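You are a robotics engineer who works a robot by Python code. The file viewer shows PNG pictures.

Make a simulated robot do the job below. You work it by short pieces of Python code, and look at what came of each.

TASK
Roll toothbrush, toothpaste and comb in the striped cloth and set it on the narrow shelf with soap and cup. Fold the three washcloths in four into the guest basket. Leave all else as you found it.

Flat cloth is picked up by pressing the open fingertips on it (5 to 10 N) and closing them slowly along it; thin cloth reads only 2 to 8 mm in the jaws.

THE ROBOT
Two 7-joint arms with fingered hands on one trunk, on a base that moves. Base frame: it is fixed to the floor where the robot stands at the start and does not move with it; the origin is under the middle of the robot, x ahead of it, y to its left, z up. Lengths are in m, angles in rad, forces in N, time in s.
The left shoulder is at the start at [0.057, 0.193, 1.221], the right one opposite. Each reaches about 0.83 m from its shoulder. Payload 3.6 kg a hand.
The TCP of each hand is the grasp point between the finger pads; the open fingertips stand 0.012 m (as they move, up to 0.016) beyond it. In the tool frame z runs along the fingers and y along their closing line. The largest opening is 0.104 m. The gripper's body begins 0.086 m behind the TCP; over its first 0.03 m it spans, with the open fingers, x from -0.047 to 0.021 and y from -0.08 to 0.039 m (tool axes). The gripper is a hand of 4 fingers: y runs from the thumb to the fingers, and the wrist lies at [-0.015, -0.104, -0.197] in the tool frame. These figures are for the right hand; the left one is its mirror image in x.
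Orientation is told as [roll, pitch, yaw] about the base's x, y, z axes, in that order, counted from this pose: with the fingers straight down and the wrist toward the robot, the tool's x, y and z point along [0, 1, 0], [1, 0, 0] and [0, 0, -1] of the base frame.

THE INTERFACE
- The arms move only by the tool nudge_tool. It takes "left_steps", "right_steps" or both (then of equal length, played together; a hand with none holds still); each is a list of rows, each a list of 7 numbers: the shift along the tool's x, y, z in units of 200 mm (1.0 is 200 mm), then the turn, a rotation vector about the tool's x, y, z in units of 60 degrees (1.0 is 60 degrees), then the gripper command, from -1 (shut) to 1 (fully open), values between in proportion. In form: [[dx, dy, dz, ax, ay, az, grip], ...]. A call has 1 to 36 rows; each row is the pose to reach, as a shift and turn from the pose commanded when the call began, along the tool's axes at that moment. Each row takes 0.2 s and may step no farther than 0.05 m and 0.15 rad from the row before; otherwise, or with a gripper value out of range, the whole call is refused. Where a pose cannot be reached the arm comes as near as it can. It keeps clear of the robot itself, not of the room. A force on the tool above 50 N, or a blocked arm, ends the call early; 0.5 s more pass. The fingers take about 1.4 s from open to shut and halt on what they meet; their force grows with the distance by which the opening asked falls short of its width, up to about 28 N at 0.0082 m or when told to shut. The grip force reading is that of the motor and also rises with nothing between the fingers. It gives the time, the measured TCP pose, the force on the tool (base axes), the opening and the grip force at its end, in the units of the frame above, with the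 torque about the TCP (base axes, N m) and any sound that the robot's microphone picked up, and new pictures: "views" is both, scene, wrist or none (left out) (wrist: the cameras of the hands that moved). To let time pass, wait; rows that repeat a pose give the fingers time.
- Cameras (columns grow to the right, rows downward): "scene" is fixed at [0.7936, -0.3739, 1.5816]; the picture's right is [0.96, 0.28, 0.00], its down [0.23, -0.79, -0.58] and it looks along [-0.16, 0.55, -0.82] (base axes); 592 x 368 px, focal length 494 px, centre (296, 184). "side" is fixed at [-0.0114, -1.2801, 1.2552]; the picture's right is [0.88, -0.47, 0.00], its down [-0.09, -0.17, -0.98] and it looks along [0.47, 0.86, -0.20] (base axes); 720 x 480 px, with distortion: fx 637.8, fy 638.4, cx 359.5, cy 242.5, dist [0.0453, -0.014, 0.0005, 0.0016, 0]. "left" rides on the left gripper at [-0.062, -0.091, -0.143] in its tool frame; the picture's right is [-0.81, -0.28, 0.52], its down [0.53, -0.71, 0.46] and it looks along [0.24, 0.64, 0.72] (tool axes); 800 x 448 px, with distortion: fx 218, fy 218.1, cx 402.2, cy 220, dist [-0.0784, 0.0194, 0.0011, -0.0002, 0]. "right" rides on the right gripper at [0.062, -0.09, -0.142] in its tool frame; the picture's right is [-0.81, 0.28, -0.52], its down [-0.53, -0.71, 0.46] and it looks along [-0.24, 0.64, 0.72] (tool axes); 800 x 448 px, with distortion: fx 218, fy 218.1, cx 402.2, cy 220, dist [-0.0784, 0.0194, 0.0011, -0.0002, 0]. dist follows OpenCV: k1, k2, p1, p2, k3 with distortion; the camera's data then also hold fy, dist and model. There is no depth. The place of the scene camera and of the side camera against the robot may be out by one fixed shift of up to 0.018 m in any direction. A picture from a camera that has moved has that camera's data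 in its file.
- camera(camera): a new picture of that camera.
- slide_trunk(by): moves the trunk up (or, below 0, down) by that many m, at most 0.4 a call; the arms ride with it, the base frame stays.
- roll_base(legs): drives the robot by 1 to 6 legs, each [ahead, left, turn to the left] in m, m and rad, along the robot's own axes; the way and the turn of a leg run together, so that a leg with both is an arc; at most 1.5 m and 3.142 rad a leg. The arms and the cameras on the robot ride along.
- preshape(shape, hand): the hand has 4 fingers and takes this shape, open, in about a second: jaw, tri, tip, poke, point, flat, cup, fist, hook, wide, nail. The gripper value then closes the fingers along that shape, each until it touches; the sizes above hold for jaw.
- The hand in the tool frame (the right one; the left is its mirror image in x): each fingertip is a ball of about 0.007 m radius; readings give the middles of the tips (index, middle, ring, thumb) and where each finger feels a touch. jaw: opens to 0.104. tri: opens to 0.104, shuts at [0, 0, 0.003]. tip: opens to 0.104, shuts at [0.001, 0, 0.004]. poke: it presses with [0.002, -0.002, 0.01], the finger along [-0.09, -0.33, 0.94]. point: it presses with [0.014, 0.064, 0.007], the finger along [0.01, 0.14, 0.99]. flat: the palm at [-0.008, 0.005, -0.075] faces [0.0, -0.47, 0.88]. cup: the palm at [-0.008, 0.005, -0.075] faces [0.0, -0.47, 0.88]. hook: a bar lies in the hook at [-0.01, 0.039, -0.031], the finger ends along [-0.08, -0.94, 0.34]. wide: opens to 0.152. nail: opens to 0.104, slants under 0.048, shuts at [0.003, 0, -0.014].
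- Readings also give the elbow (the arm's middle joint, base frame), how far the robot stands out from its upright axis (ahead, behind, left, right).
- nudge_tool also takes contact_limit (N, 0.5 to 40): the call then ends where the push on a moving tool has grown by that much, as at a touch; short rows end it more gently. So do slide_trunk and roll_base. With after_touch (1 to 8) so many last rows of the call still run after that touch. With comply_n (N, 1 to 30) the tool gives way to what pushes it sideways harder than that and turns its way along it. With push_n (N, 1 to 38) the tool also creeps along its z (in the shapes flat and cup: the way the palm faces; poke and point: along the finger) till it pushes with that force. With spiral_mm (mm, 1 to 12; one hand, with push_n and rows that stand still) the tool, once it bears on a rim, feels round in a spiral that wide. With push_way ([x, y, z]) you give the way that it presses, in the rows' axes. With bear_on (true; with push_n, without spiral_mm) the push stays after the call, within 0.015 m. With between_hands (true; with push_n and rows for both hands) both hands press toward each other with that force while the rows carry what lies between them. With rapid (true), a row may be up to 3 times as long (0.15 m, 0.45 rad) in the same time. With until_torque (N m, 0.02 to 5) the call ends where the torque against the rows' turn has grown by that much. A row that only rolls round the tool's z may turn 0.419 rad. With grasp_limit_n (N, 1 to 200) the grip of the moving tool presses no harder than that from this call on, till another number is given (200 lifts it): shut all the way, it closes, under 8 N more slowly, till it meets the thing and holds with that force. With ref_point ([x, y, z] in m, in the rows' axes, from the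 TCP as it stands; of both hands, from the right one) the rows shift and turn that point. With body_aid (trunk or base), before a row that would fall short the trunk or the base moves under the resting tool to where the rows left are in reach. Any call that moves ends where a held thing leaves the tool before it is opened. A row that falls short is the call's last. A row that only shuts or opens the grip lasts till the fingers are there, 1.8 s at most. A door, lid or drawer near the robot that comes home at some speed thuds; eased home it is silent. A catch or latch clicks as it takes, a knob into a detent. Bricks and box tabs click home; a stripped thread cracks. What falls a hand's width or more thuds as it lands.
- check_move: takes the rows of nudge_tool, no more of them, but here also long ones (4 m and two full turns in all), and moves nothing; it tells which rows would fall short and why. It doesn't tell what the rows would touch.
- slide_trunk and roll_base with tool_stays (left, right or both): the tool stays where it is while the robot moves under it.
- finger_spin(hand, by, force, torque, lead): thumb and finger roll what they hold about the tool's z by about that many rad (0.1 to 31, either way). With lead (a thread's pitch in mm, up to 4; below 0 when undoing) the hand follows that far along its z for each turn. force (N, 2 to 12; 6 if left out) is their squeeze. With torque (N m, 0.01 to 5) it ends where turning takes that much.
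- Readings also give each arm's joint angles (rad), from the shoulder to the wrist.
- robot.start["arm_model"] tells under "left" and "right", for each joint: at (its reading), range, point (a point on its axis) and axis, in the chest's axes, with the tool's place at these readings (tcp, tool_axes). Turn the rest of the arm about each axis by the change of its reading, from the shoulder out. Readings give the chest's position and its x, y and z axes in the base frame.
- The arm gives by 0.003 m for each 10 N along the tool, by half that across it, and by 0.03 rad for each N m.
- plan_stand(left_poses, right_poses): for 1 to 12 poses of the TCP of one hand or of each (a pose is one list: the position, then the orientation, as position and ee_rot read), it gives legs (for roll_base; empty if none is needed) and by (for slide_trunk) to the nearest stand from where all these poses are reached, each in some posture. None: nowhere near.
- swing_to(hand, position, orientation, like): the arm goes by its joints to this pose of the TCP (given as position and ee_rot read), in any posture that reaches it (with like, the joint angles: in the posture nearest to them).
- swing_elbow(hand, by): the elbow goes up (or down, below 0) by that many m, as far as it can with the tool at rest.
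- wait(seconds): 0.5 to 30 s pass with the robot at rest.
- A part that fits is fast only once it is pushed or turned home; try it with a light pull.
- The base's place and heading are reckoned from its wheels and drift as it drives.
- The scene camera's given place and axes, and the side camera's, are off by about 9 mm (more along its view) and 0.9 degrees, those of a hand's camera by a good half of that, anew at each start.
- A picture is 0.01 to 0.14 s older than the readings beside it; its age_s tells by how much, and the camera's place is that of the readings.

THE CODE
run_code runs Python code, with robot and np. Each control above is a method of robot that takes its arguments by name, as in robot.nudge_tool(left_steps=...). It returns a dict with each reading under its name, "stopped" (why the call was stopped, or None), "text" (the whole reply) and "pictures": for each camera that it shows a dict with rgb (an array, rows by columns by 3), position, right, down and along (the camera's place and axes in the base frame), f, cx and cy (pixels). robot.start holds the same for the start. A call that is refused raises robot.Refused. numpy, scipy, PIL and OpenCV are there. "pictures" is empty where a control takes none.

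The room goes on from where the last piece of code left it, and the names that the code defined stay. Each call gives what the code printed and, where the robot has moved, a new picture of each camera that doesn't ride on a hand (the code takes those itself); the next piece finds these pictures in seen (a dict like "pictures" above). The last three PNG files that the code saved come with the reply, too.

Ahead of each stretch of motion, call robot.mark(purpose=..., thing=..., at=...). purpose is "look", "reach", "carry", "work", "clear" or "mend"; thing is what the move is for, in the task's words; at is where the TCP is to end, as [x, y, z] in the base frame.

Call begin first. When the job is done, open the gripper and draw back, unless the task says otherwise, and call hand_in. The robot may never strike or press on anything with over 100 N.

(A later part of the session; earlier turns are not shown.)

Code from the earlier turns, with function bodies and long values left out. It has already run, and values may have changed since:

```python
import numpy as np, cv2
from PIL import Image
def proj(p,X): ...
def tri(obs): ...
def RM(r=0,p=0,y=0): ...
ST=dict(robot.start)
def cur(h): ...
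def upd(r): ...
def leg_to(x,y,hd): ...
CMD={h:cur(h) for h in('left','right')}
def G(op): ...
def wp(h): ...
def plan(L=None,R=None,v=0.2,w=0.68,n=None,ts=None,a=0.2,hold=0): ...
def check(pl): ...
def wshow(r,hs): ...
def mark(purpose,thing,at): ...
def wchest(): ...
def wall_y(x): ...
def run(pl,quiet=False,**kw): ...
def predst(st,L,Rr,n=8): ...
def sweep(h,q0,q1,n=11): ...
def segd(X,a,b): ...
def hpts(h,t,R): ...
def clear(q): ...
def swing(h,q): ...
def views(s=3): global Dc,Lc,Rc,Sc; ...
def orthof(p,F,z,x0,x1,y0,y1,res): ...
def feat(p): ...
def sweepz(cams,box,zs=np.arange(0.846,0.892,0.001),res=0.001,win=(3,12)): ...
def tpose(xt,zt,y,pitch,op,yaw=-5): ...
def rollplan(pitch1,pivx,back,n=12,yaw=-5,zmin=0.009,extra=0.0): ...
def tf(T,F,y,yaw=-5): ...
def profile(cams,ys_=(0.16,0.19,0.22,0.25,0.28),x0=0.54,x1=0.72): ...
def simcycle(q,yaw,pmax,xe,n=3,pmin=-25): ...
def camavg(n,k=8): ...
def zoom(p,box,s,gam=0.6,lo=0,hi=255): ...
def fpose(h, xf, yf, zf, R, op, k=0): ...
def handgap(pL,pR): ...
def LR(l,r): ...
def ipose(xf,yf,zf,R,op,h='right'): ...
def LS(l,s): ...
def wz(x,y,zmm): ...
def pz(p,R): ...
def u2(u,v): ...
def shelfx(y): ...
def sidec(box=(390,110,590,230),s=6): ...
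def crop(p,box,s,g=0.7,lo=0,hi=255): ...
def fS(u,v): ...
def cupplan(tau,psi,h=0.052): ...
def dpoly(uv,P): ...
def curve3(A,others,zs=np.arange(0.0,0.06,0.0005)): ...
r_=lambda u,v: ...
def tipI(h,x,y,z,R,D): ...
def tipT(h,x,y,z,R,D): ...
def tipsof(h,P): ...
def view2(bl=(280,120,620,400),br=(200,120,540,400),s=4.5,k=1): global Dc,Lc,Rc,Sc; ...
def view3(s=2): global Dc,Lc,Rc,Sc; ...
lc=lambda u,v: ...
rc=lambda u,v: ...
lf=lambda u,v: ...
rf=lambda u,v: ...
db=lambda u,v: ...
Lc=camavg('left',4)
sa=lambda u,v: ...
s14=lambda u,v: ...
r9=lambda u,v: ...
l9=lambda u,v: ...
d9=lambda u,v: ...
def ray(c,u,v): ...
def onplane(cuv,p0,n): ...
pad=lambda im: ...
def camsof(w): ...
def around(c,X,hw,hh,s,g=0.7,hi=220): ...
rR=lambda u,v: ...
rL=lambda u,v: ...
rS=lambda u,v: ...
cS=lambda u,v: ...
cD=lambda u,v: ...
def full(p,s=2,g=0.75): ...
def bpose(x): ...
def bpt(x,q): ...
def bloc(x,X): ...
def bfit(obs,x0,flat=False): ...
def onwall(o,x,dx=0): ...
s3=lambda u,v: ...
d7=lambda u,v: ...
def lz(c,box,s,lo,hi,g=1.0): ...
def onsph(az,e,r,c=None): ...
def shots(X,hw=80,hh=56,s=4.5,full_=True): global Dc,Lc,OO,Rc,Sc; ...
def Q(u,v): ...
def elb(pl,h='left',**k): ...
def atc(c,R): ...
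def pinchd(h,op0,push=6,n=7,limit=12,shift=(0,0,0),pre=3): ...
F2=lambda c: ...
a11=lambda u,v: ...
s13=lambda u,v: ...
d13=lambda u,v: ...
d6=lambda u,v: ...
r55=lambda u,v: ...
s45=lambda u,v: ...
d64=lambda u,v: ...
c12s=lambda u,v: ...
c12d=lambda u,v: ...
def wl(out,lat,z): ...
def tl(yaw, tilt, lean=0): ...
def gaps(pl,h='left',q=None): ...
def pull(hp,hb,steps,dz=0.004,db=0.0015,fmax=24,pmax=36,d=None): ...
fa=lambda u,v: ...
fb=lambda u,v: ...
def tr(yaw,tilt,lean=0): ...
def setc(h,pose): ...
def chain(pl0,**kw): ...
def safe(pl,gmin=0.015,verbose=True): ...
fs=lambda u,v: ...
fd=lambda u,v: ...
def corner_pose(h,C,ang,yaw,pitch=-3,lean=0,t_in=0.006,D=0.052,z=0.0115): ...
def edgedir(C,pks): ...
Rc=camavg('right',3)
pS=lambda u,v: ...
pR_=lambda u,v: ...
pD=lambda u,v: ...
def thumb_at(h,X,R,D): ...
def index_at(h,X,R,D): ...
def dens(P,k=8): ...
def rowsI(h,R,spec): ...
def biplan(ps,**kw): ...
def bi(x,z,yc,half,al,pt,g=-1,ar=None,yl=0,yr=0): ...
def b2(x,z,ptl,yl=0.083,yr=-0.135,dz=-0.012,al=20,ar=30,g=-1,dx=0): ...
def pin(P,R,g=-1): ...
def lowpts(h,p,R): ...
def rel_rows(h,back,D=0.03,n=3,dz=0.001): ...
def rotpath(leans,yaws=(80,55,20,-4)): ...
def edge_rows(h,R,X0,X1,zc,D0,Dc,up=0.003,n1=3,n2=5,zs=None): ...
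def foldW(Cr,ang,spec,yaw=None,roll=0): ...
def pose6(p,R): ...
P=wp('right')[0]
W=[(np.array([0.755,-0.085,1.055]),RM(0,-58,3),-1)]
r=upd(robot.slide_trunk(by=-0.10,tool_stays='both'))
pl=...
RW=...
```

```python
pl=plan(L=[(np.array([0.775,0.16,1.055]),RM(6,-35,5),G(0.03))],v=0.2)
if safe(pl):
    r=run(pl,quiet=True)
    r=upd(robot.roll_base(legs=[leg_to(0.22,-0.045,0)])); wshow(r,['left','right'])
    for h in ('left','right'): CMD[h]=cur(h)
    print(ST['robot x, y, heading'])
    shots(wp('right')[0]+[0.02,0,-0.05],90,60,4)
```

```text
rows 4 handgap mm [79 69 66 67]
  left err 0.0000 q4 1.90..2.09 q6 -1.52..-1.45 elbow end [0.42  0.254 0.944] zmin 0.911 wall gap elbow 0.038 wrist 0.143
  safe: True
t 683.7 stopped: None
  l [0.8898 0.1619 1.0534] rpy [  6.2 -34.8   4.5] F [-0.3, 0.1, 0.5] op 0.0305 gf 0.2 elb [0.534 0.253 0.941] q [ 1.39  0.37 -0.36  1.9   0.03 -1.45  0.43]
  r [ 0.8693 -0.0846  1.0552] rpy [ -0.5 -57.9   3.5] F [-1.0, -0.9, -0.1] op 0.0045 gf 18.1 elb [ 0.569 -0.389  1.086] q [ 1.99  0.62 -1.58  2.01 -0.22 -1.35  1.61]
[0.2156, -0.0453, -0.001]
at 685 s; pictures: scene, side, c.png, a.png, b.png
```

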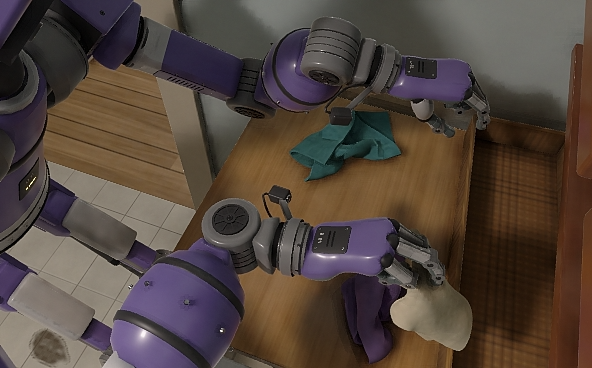

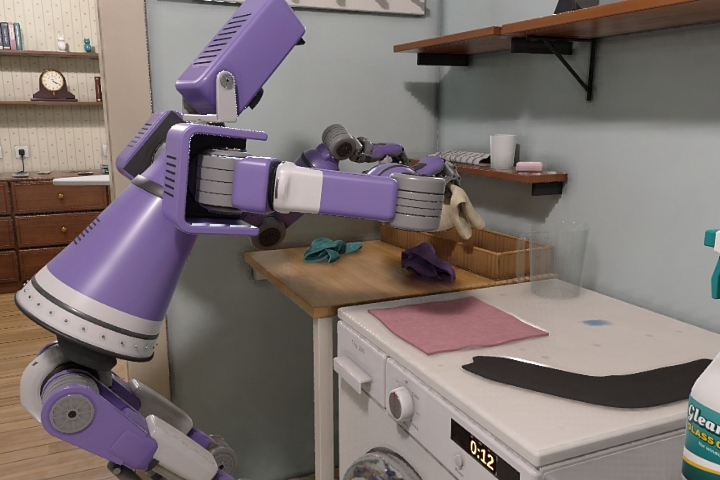

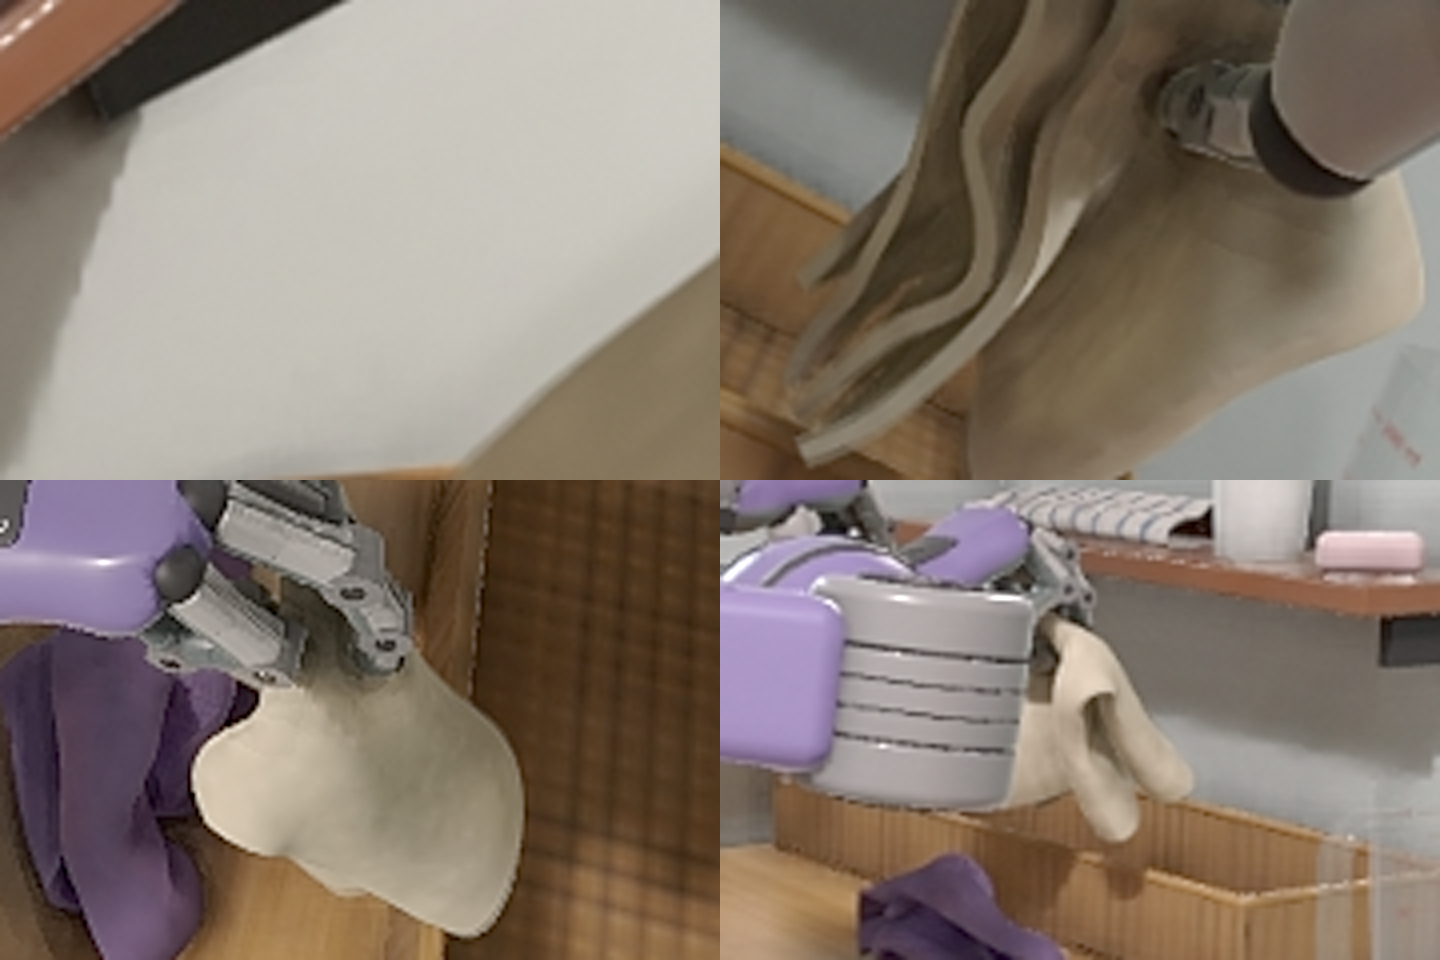

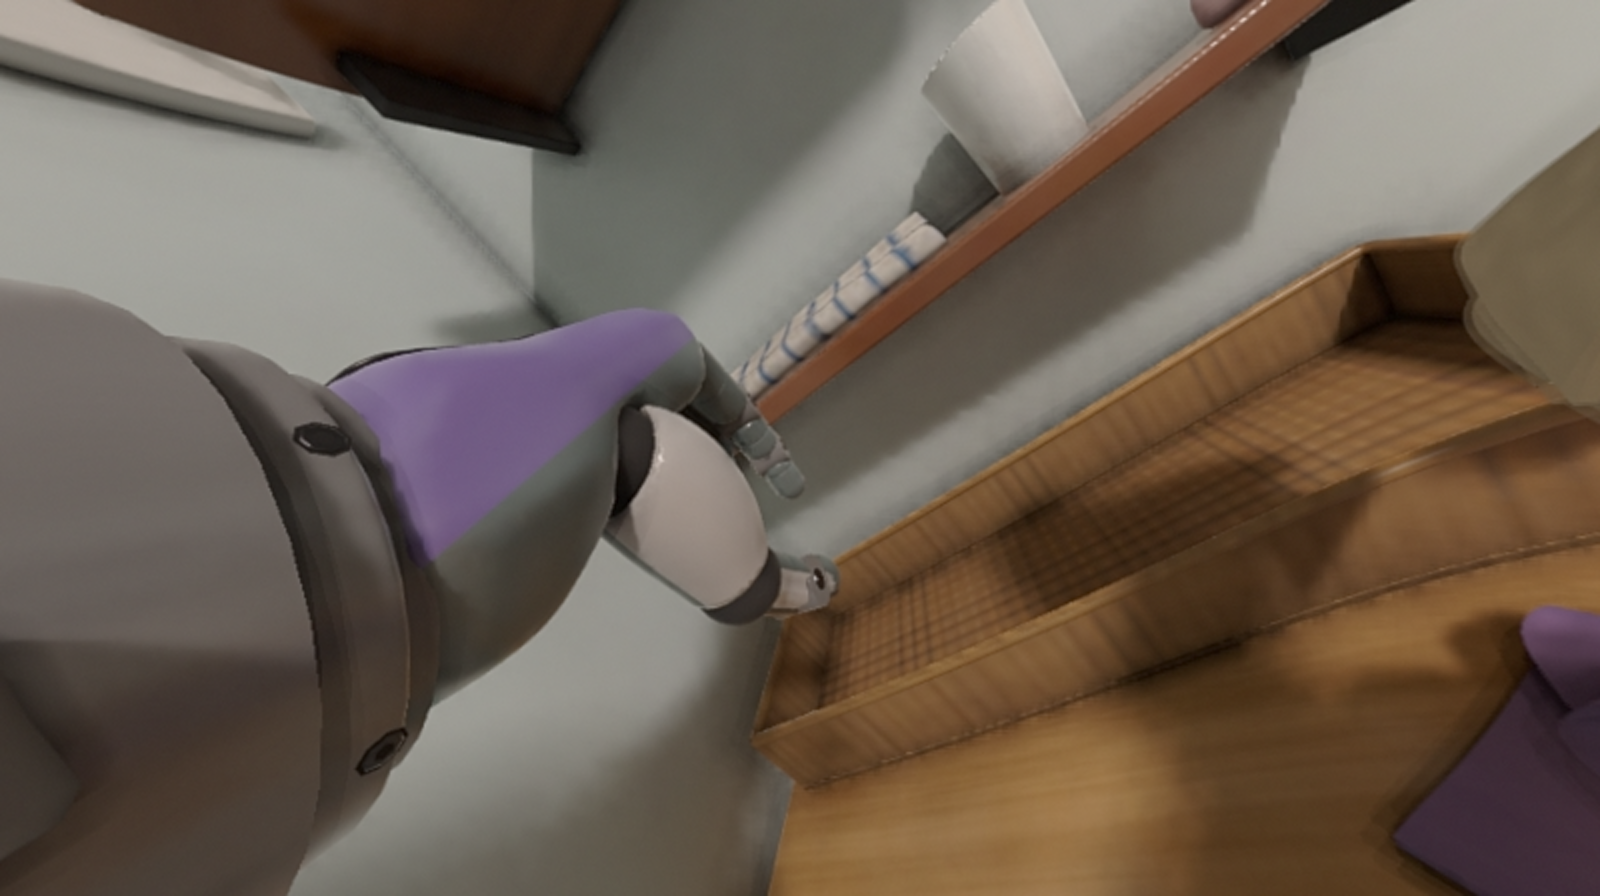

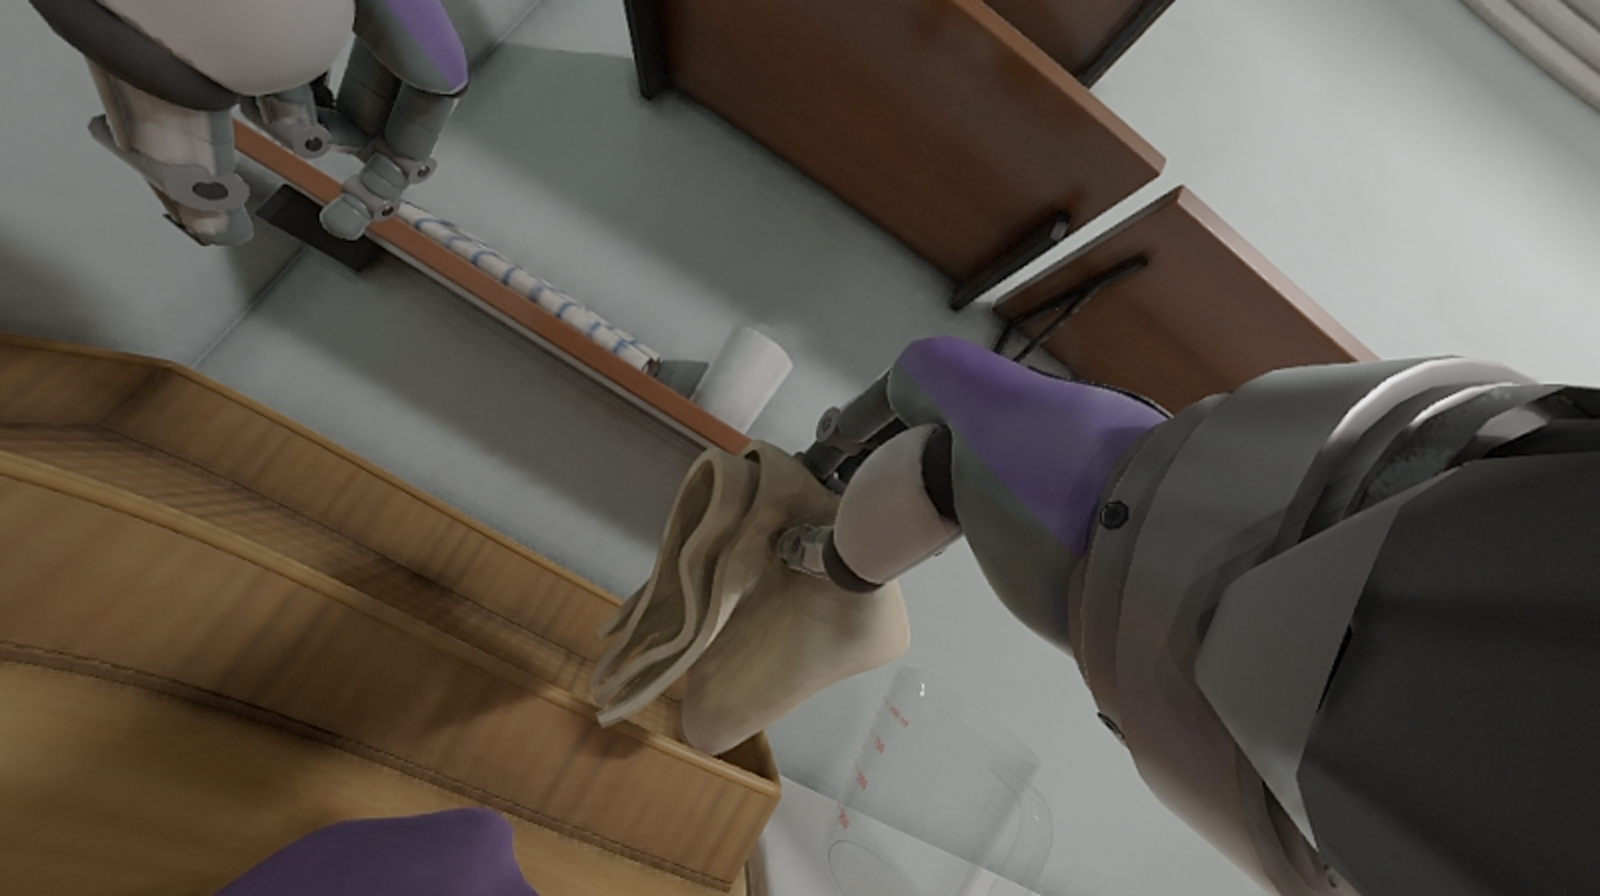

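```python
def ony(pk,y):
    o,d=ray(*pk); return o+d*(y-o[1])/d[1]
P,R=wp('right')
for nm,pk in [('knuckle',Q(1005,506)),('knuckle2',Q(1030,520)),('pip',Q(1068,535)),('dip',Q(1097,590)),('back',Q(945,513))]:
    X=ony(pk,-0.09); print(nm,(X-P).round(3),(R.T@(X-P)).round(3))
print('bracket',tri([F2(Lc)(1283,42),Q(1380,618)]),tri([F2(Lc)(1300,58),Q(1380,665)]))
def overlay(c,pts,s=2):
    im=full(c,s,0.7).copy()
    for X in pts:
        u,v=proj(c,np.array([X]))[0]; cv2.circle(im,(int(u*s+0.5*(s-1)),int(v*s+0.5*(s-1))),3,(255,255,0),-1)
    return im
RIM=np.array([(0.929,0.340,0.912),(1.096,0.343,0.912),(1.106,-0.171,0.912),(0.939,-0.174,0.912)])
rp=[RIM[i]+(RIM[(i+1)%4]-RIM[i])*t for i in range(4) for t in np.arange(8)/8]+[np.array([shelfx(y),y,1.067]) for y in np.arange(-0.19,0.35,0.06)]
Image.fromarray(overlay(Rc,rp)).save('a.png')
```

```text
knuckle [-0.044 -0.005  0.077] [-0.003  0.041 -0.079]
knuckle2 [-0.027 -0.005  0.068] [-0.004  0.043 -0.06 ]
pip [-0.001 -0.005  0.059] [-0.006  0.049 -0.032]
dip [ 0.021 -0.005  0.027] [-0.007  0.034  0.003]
back [-0.084 -0.005  0.074] [-0.001  0.018 -0.111]
bracket (array([ 1.05639532, -0.14109715,  1.06083632]), [1.2, 1.2]) (array([ 1.05623001, -0.1449904 ,  1.04120385]), [6.4, 6.4])
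at 685 s; pictures: a.png
```

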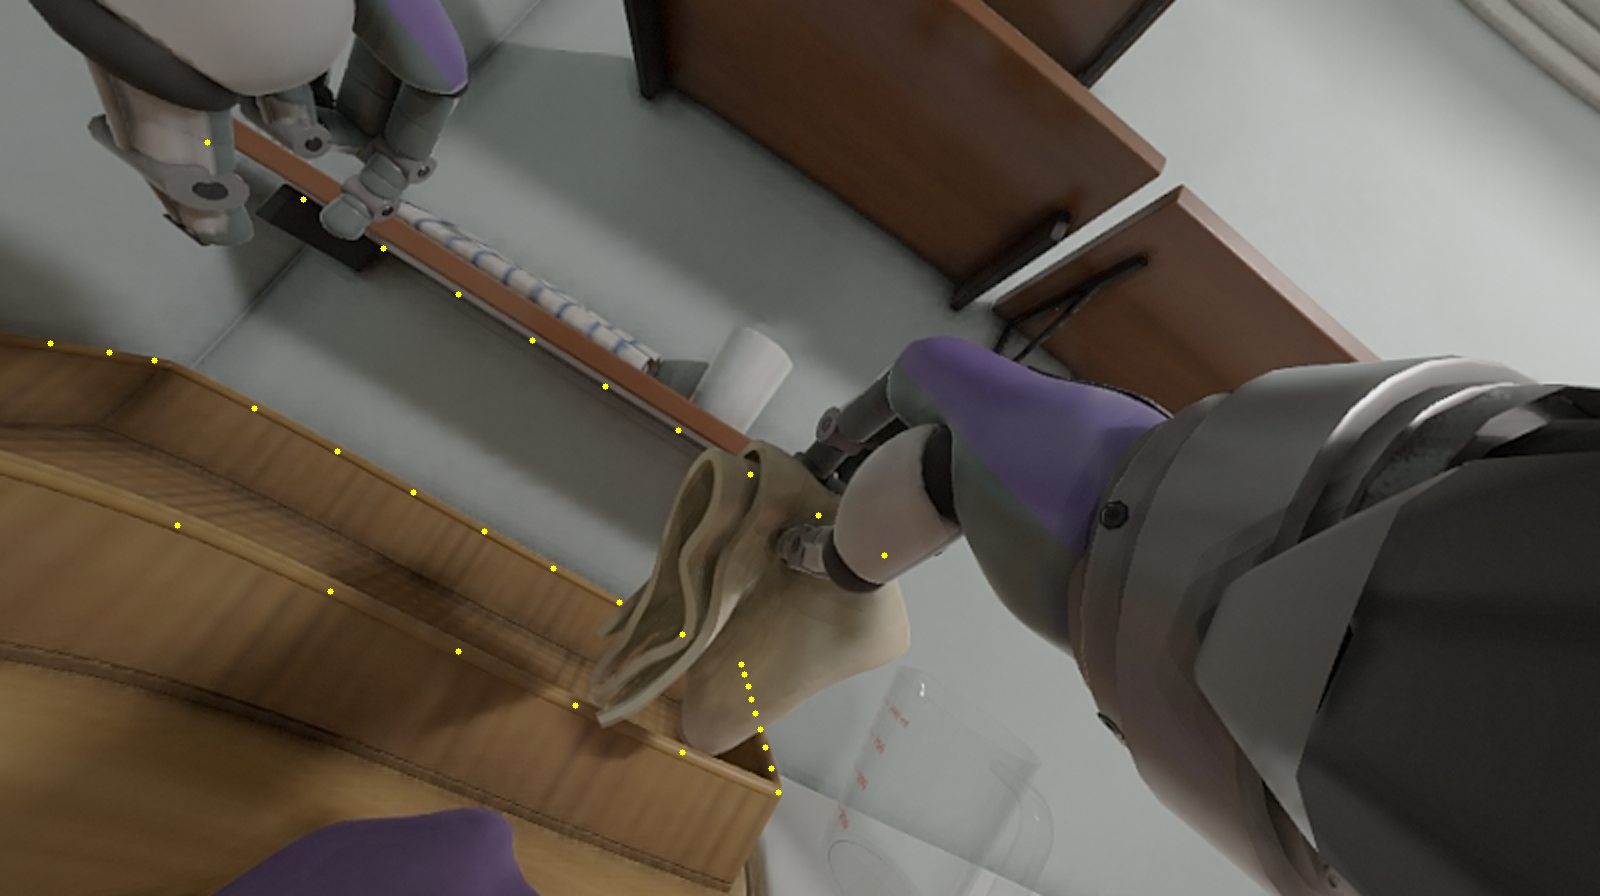

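```python
yb=-0.076
W=[(np.array([0.922,-0.080,1.042]),RM(0,-62,2),-1),(np.array([0.963,yb,1.018]),RM(0,-63,2),-1),(np.array([0.992,yb,0.992]),RM(0,-63,2),-1),(np.array([1.04,yb,0.982]),RM(0,-63,2),-1),(np.array([1.068,yb,0.972]),RM(0,-61,2),-1),(np.array([1.062,yb,0.953]),RM(0,-56,2),-1)]
pl=plan(R=W,v=0.09)
if safe(pl) and check(pl):
    r=run(pl)
    shots(np.array([1.06,-0.075,0.90]),72,48,5)
```

```text
rows 19 handgap mm [ 69  67  65  65  68  74  82  93 105 117 126 131 137 144 150 152 151 150
 150]
  right err 0.0001 q4 0.76..2.00 q6 -1.34..-0.69 elbow end [ 0.604 -0.252  1.044] zmin 1.044 
  safe: True
check 19 rows: every row is in reach
t 689.1 stopped: None
  r [ 1.0618 -0.0767  0.9533] rpy [ -0.1 -56.2   2. ] F [0.1, 0.0, -0.5] op 0.0043 gf 17.8 elb [ 0.603 -0.25   1.04 ] q [ 1.87  0.15 -1.59  0.8  -0.5  -0.69  1.98]
  | right joints allow a turn about the tool's z of: [0.698, -0.698]
at 689 s; pictures: scene, side, c.png, a.png, b.png
```

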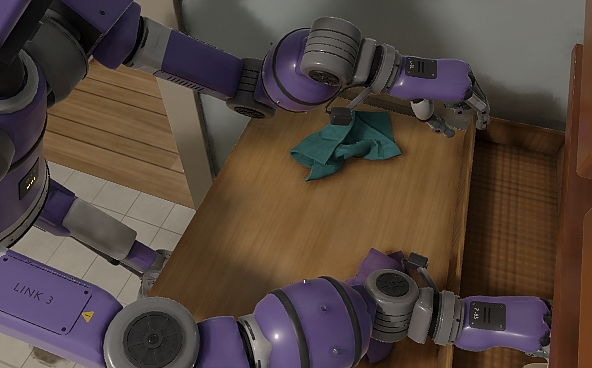

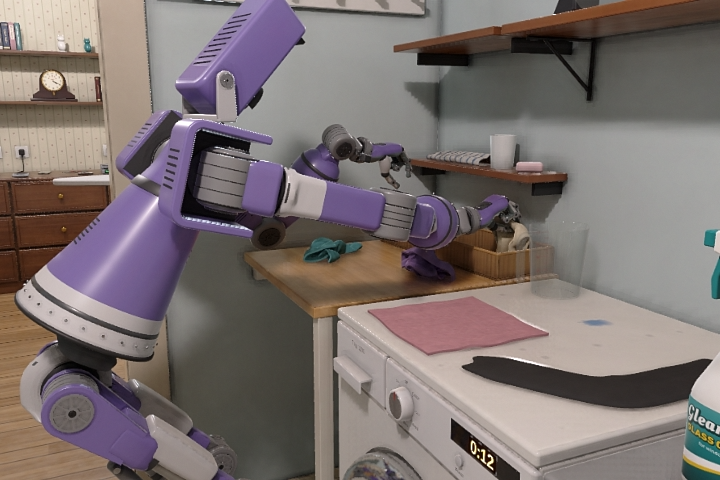

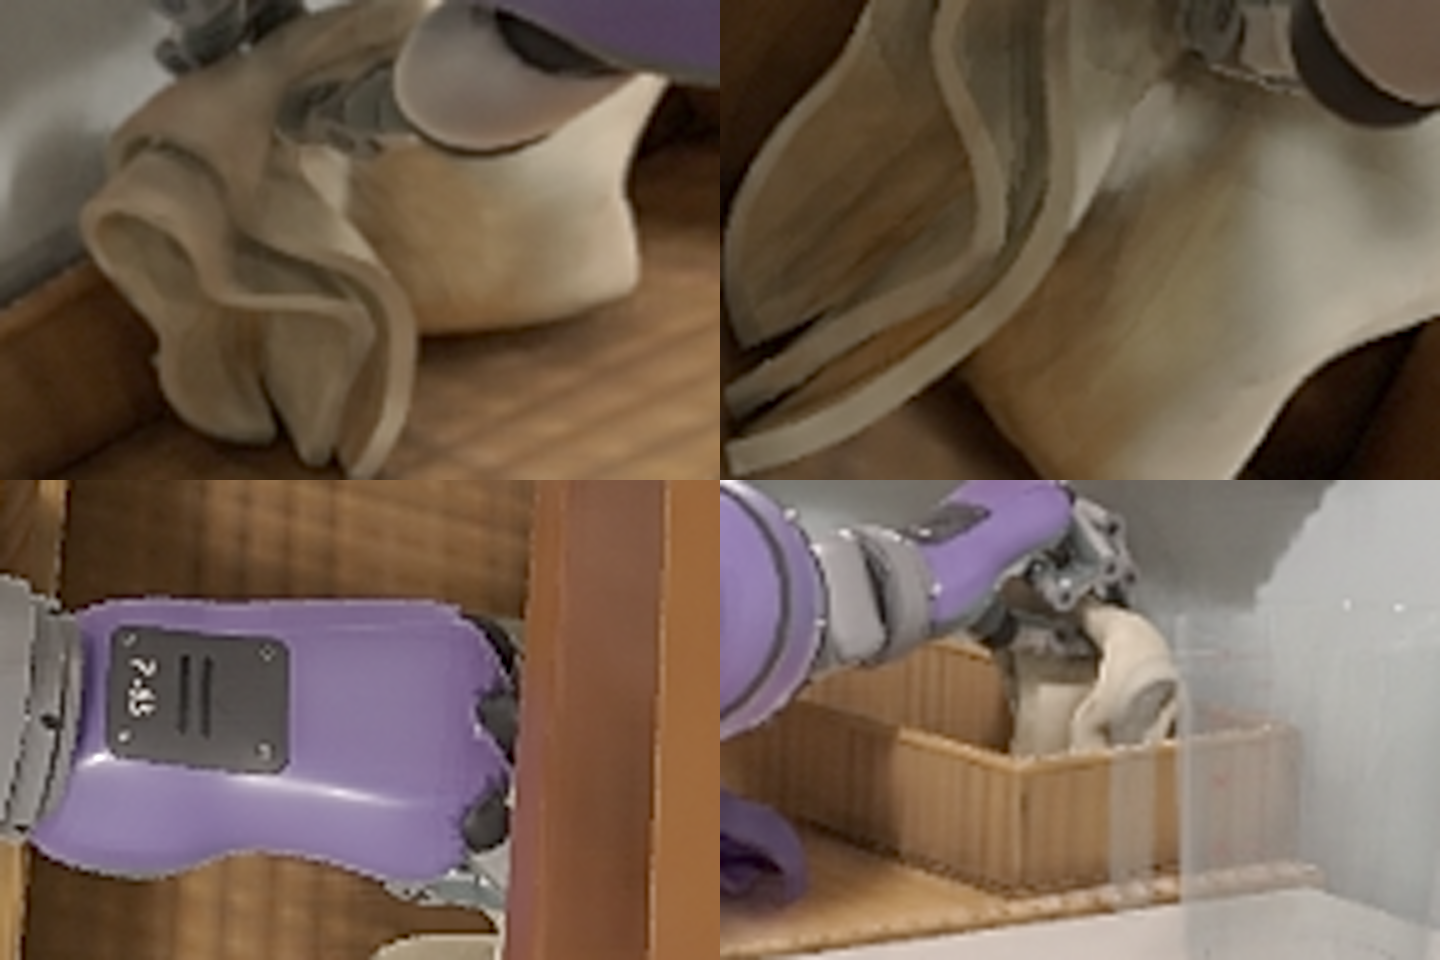

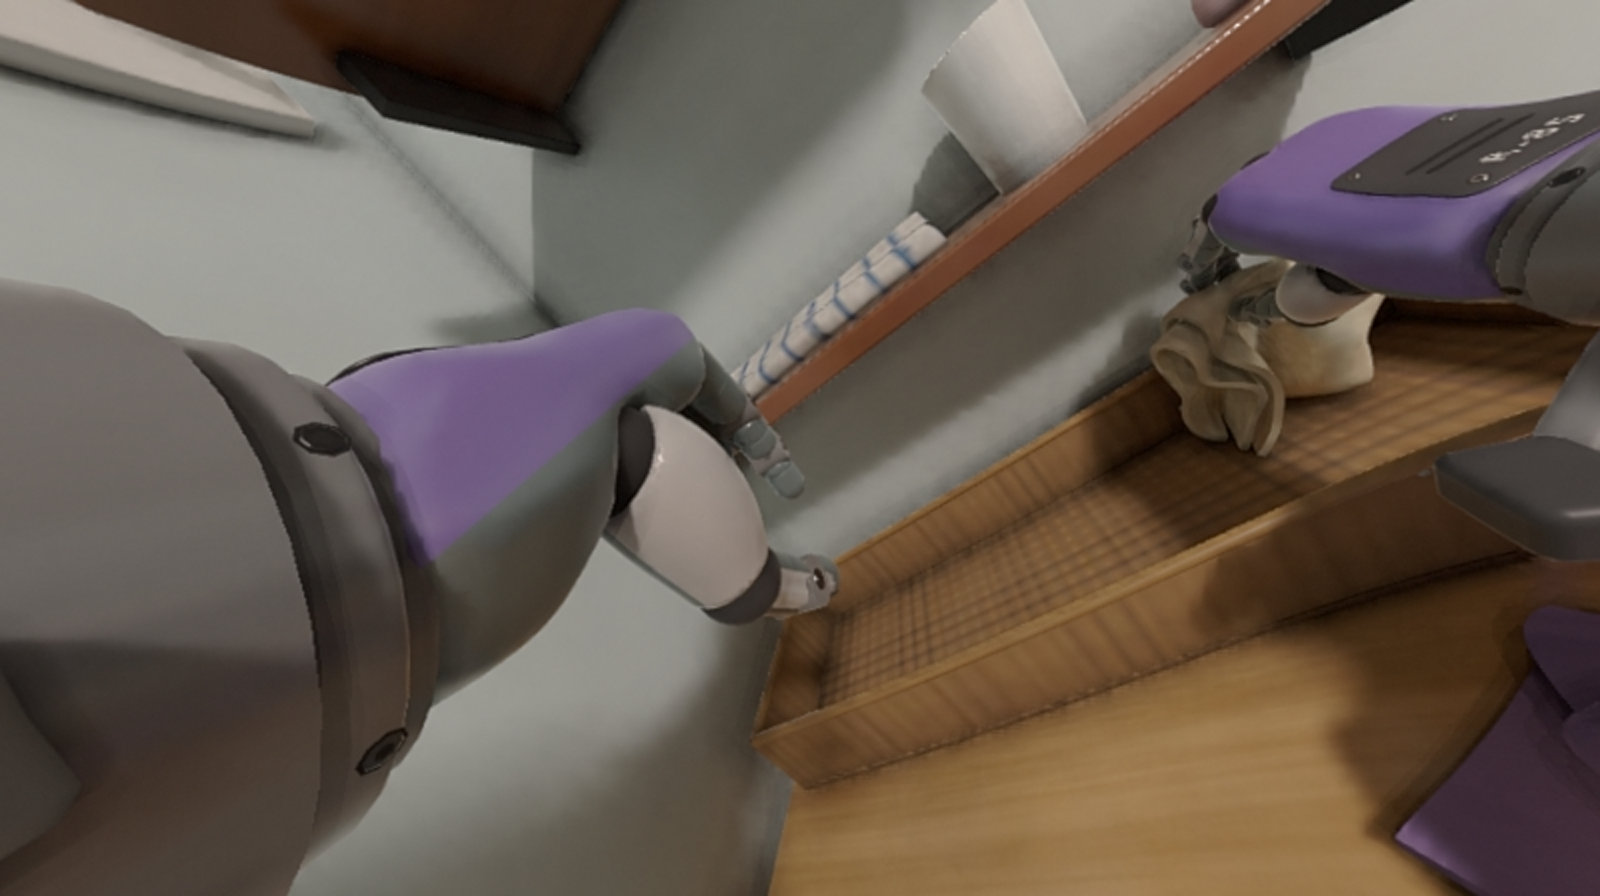

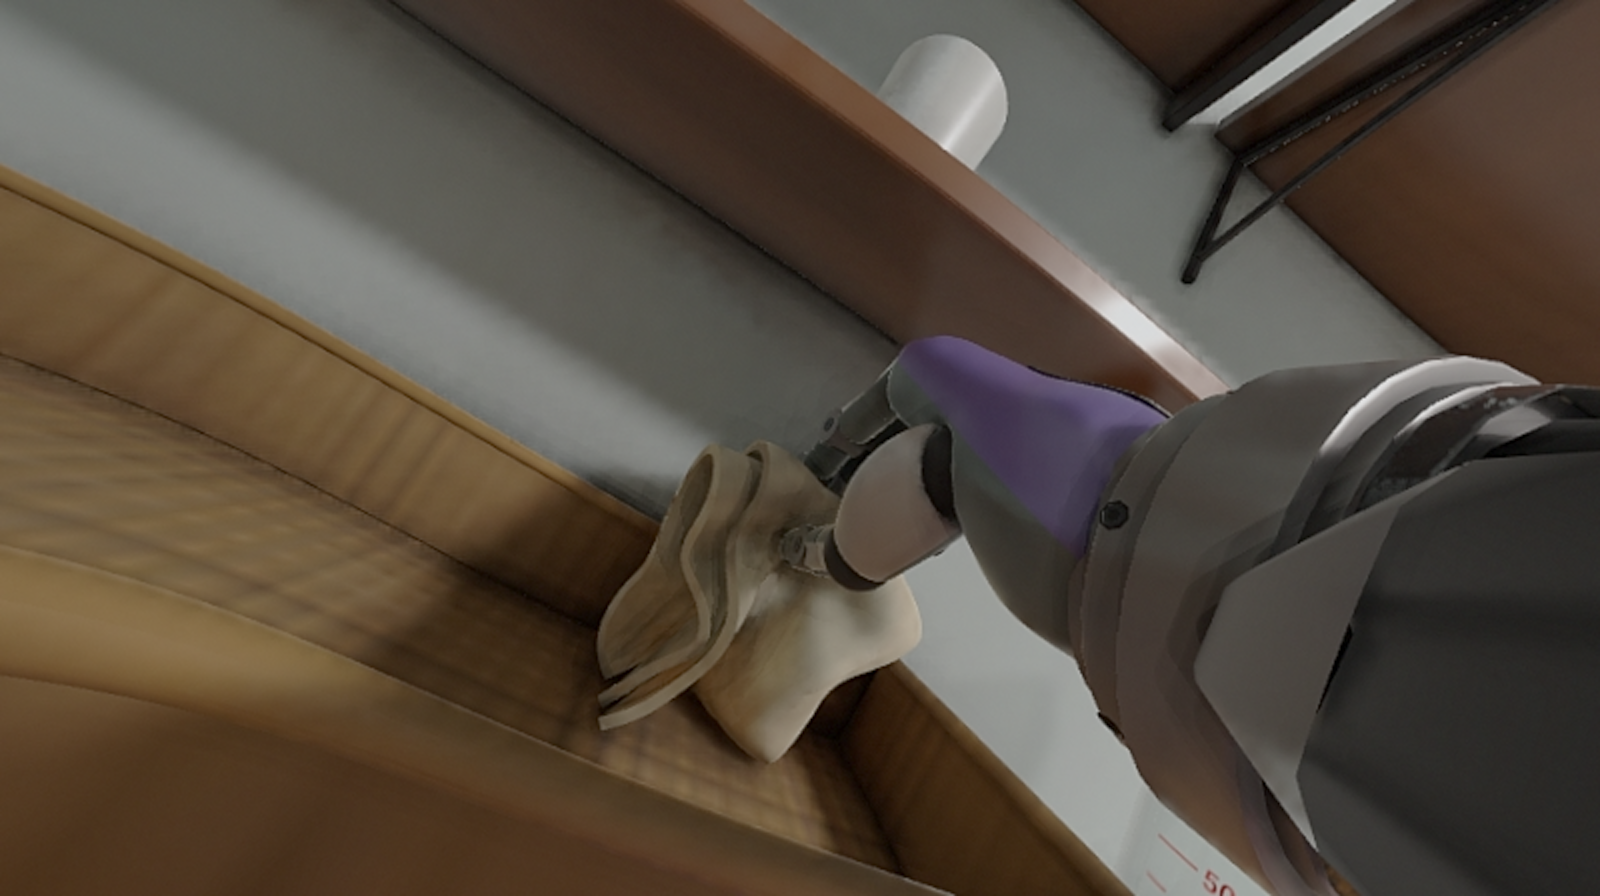

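```python
W=[(np.array([1.025,yb,0.954]),RM(0,-53,2),-1),(np.array([0.992,yb,0.948]),RM(0,-48,2),-1),(np.array([0.972,yb,0.940]),RM(0,-44,2),-1)]
pl=plan(R=W,v=0.08)
if safe(pl):
    r=run(pl)
    shots(np.array([1.01,-0.075,0.89]),72,48,5)
```

```text
rows 8 handgap mm [147 140 132 125 120 115 112 111]
  right err 0.0001 q4 0.85..1.43 q6 -0.99..-0.71 elbow end [ 0.592 -0.329  1.054] zmin 1.041 
  safe: True
t 691.4 stopped: None
  r [ 0.971  -0.076   0.9401] rpy [ -0.1 -44.    2.1] F [-0.1, 1.0, 0.2] op 0.0043 gf 17.7 elb [ 0.593 -0.329  1.064] q [ 1.92  0.41 -1.63  1.43 -0.07 -1.    1.66]
  | right joints allow a turn about the tool's z of: [1.745, -2.269]
at 692 s; pictures: scene, side, c.png, a.png, b.png
```

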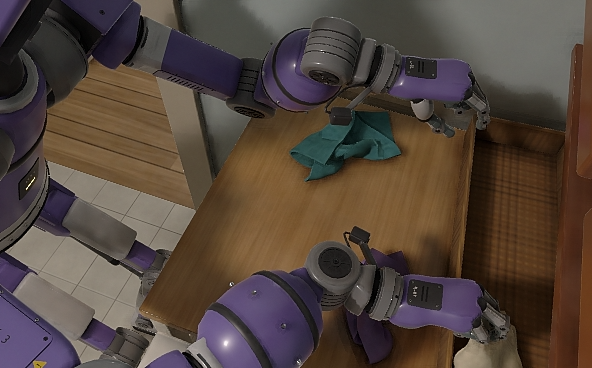

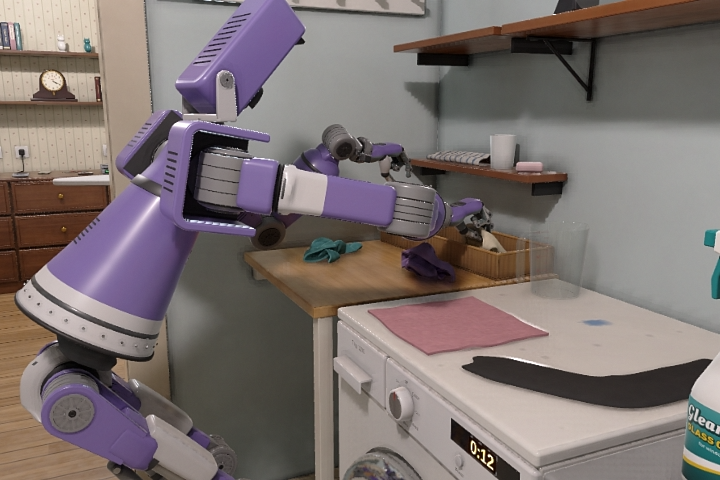

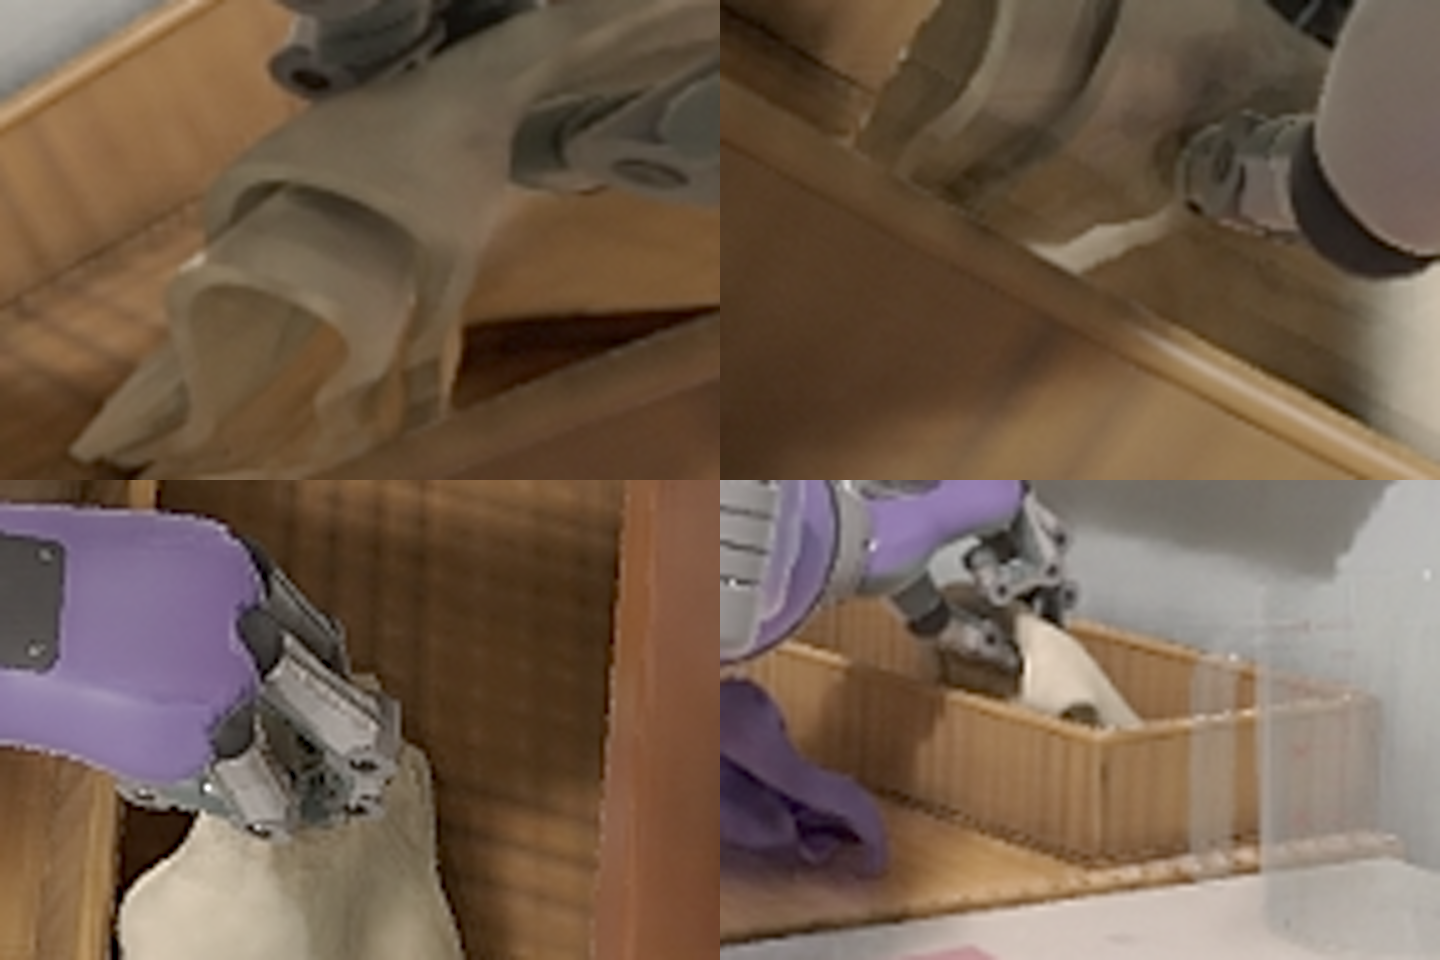

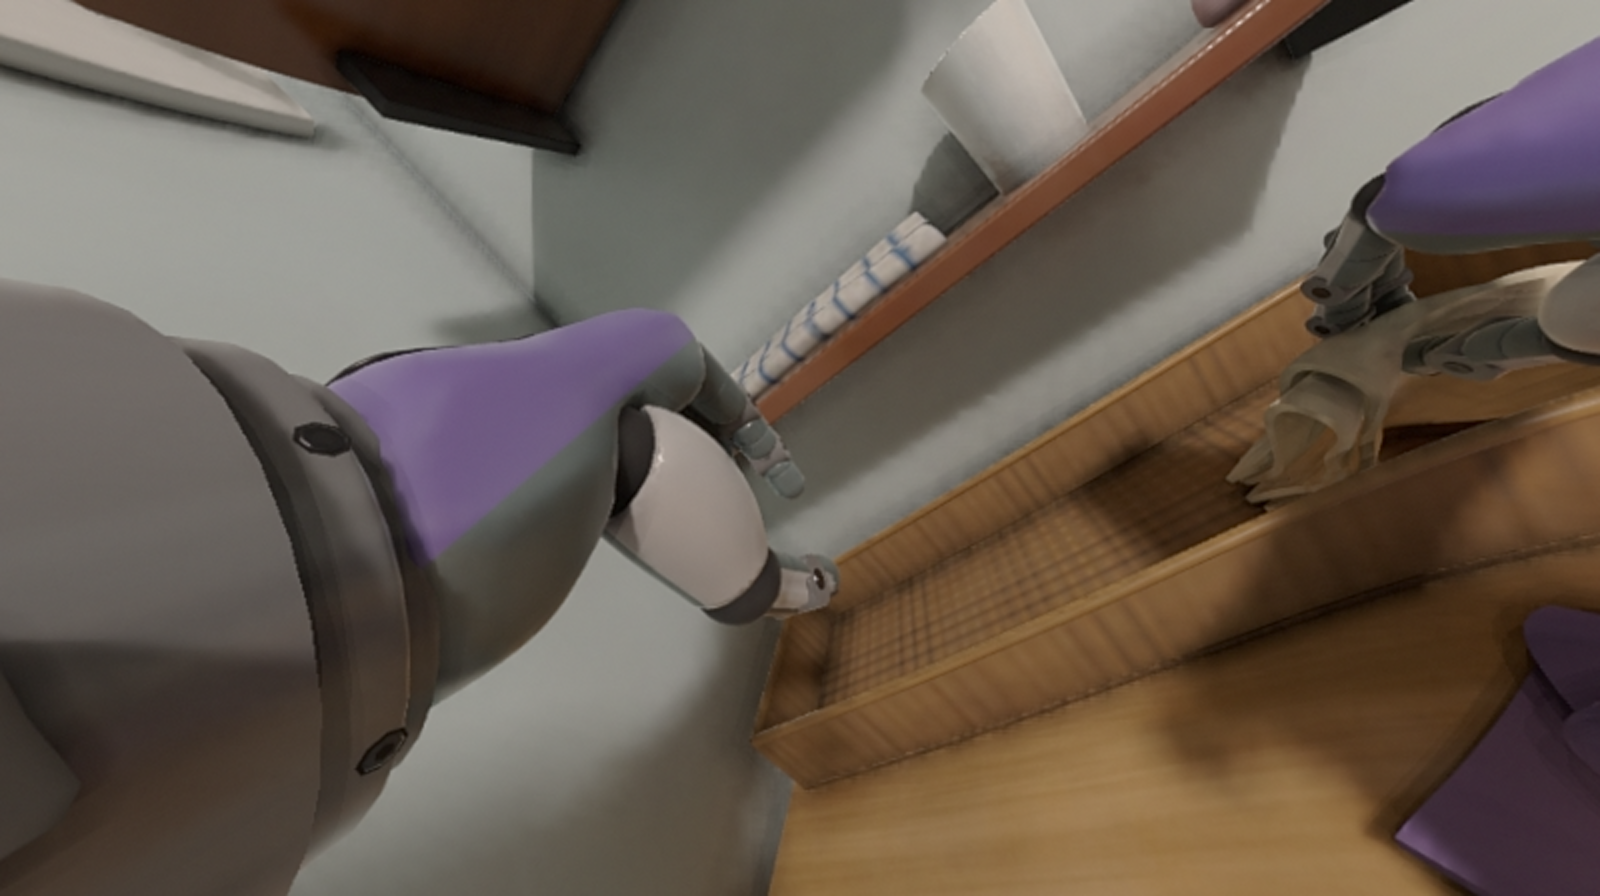

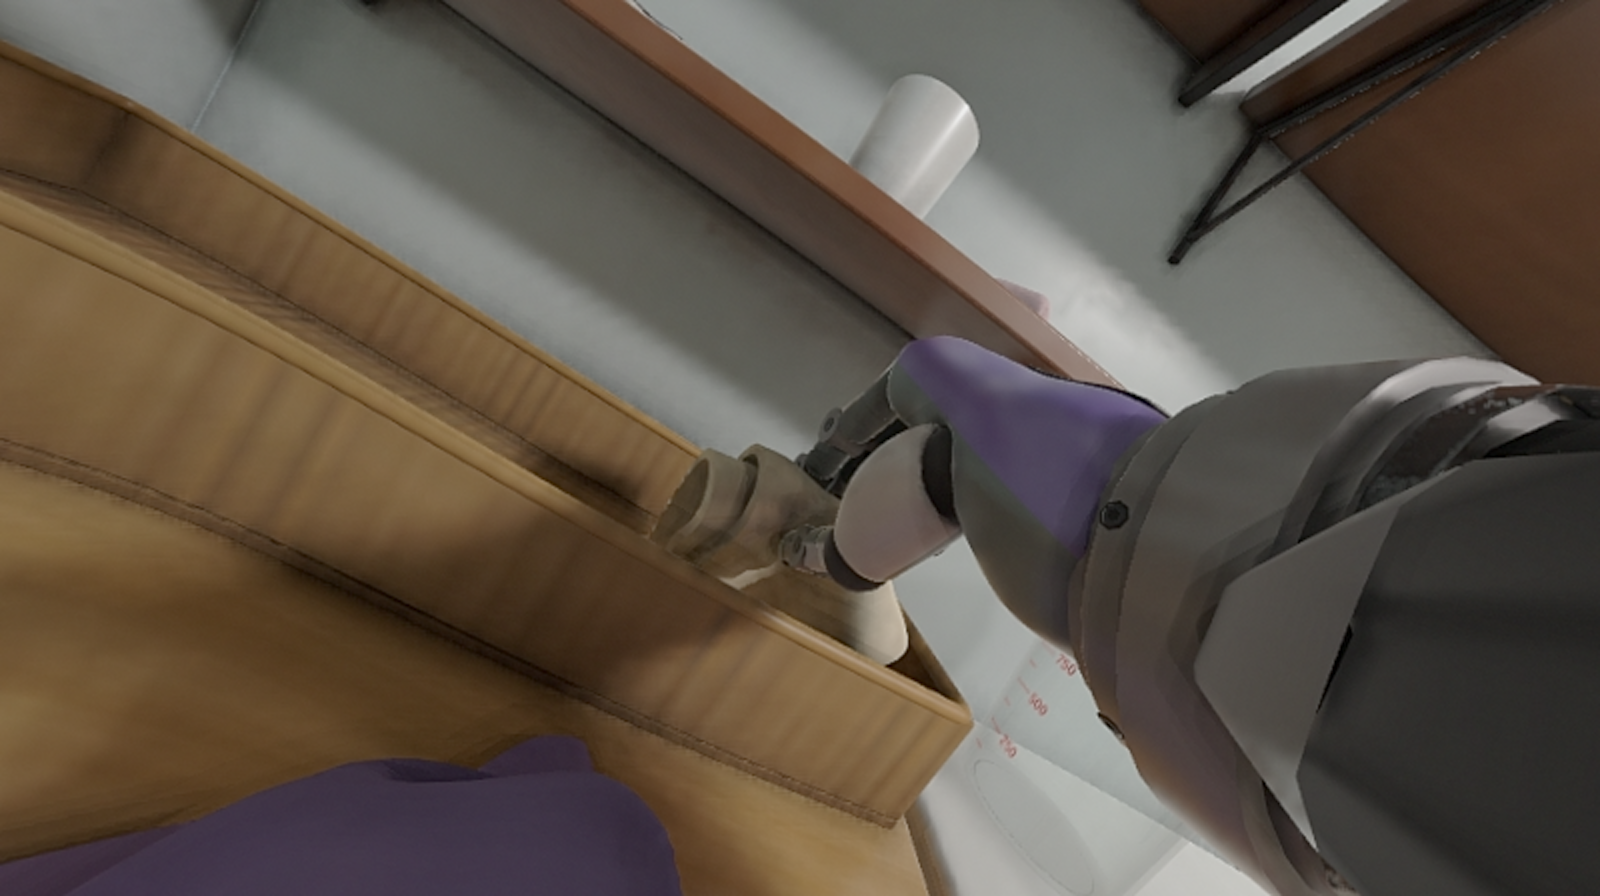

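```python
W=[(np.array([0.978,yb,0.925]),RM(0,-37,2),-1),(np.array([0.992,yb,0.912]),RM(0,-32,2),-1),(np.array([1.008,yb,0.902]),RM(0,-29,2),-1)]
pl=plan(R=W,v=0.06)
if safe(pl):
    r=run(pl)
    shots(np.array([1.02,-0.075,0.88]),72,48,5,full_=False)
```

```text
rows 7 handgap mm [110 108 108 109 112 116 118]
  right err 0.0001 q4 1.06..1.42 q6 -0.99..-0.78 elbow end [ 0.606 -0.284  1.075] zmin 1.062 
  safe: True
t 693.3 stopped: None
  r [ 1.0068 -0.0768  0.9038] rpy [  0.2 -28.9   2. ] F [-0.9, 0.0, 1.5] op 0.0043 gf 17.8 elb [ 0.603 -0.287  1.07 ] q [ 1.97  0.26 -1.62  1.07  0.36 -0.79  1.37]
  | right joints allow a turn about the tool's z of: [0.873, -0.524]
at 693 s; pictures: scene, side, c.png
```

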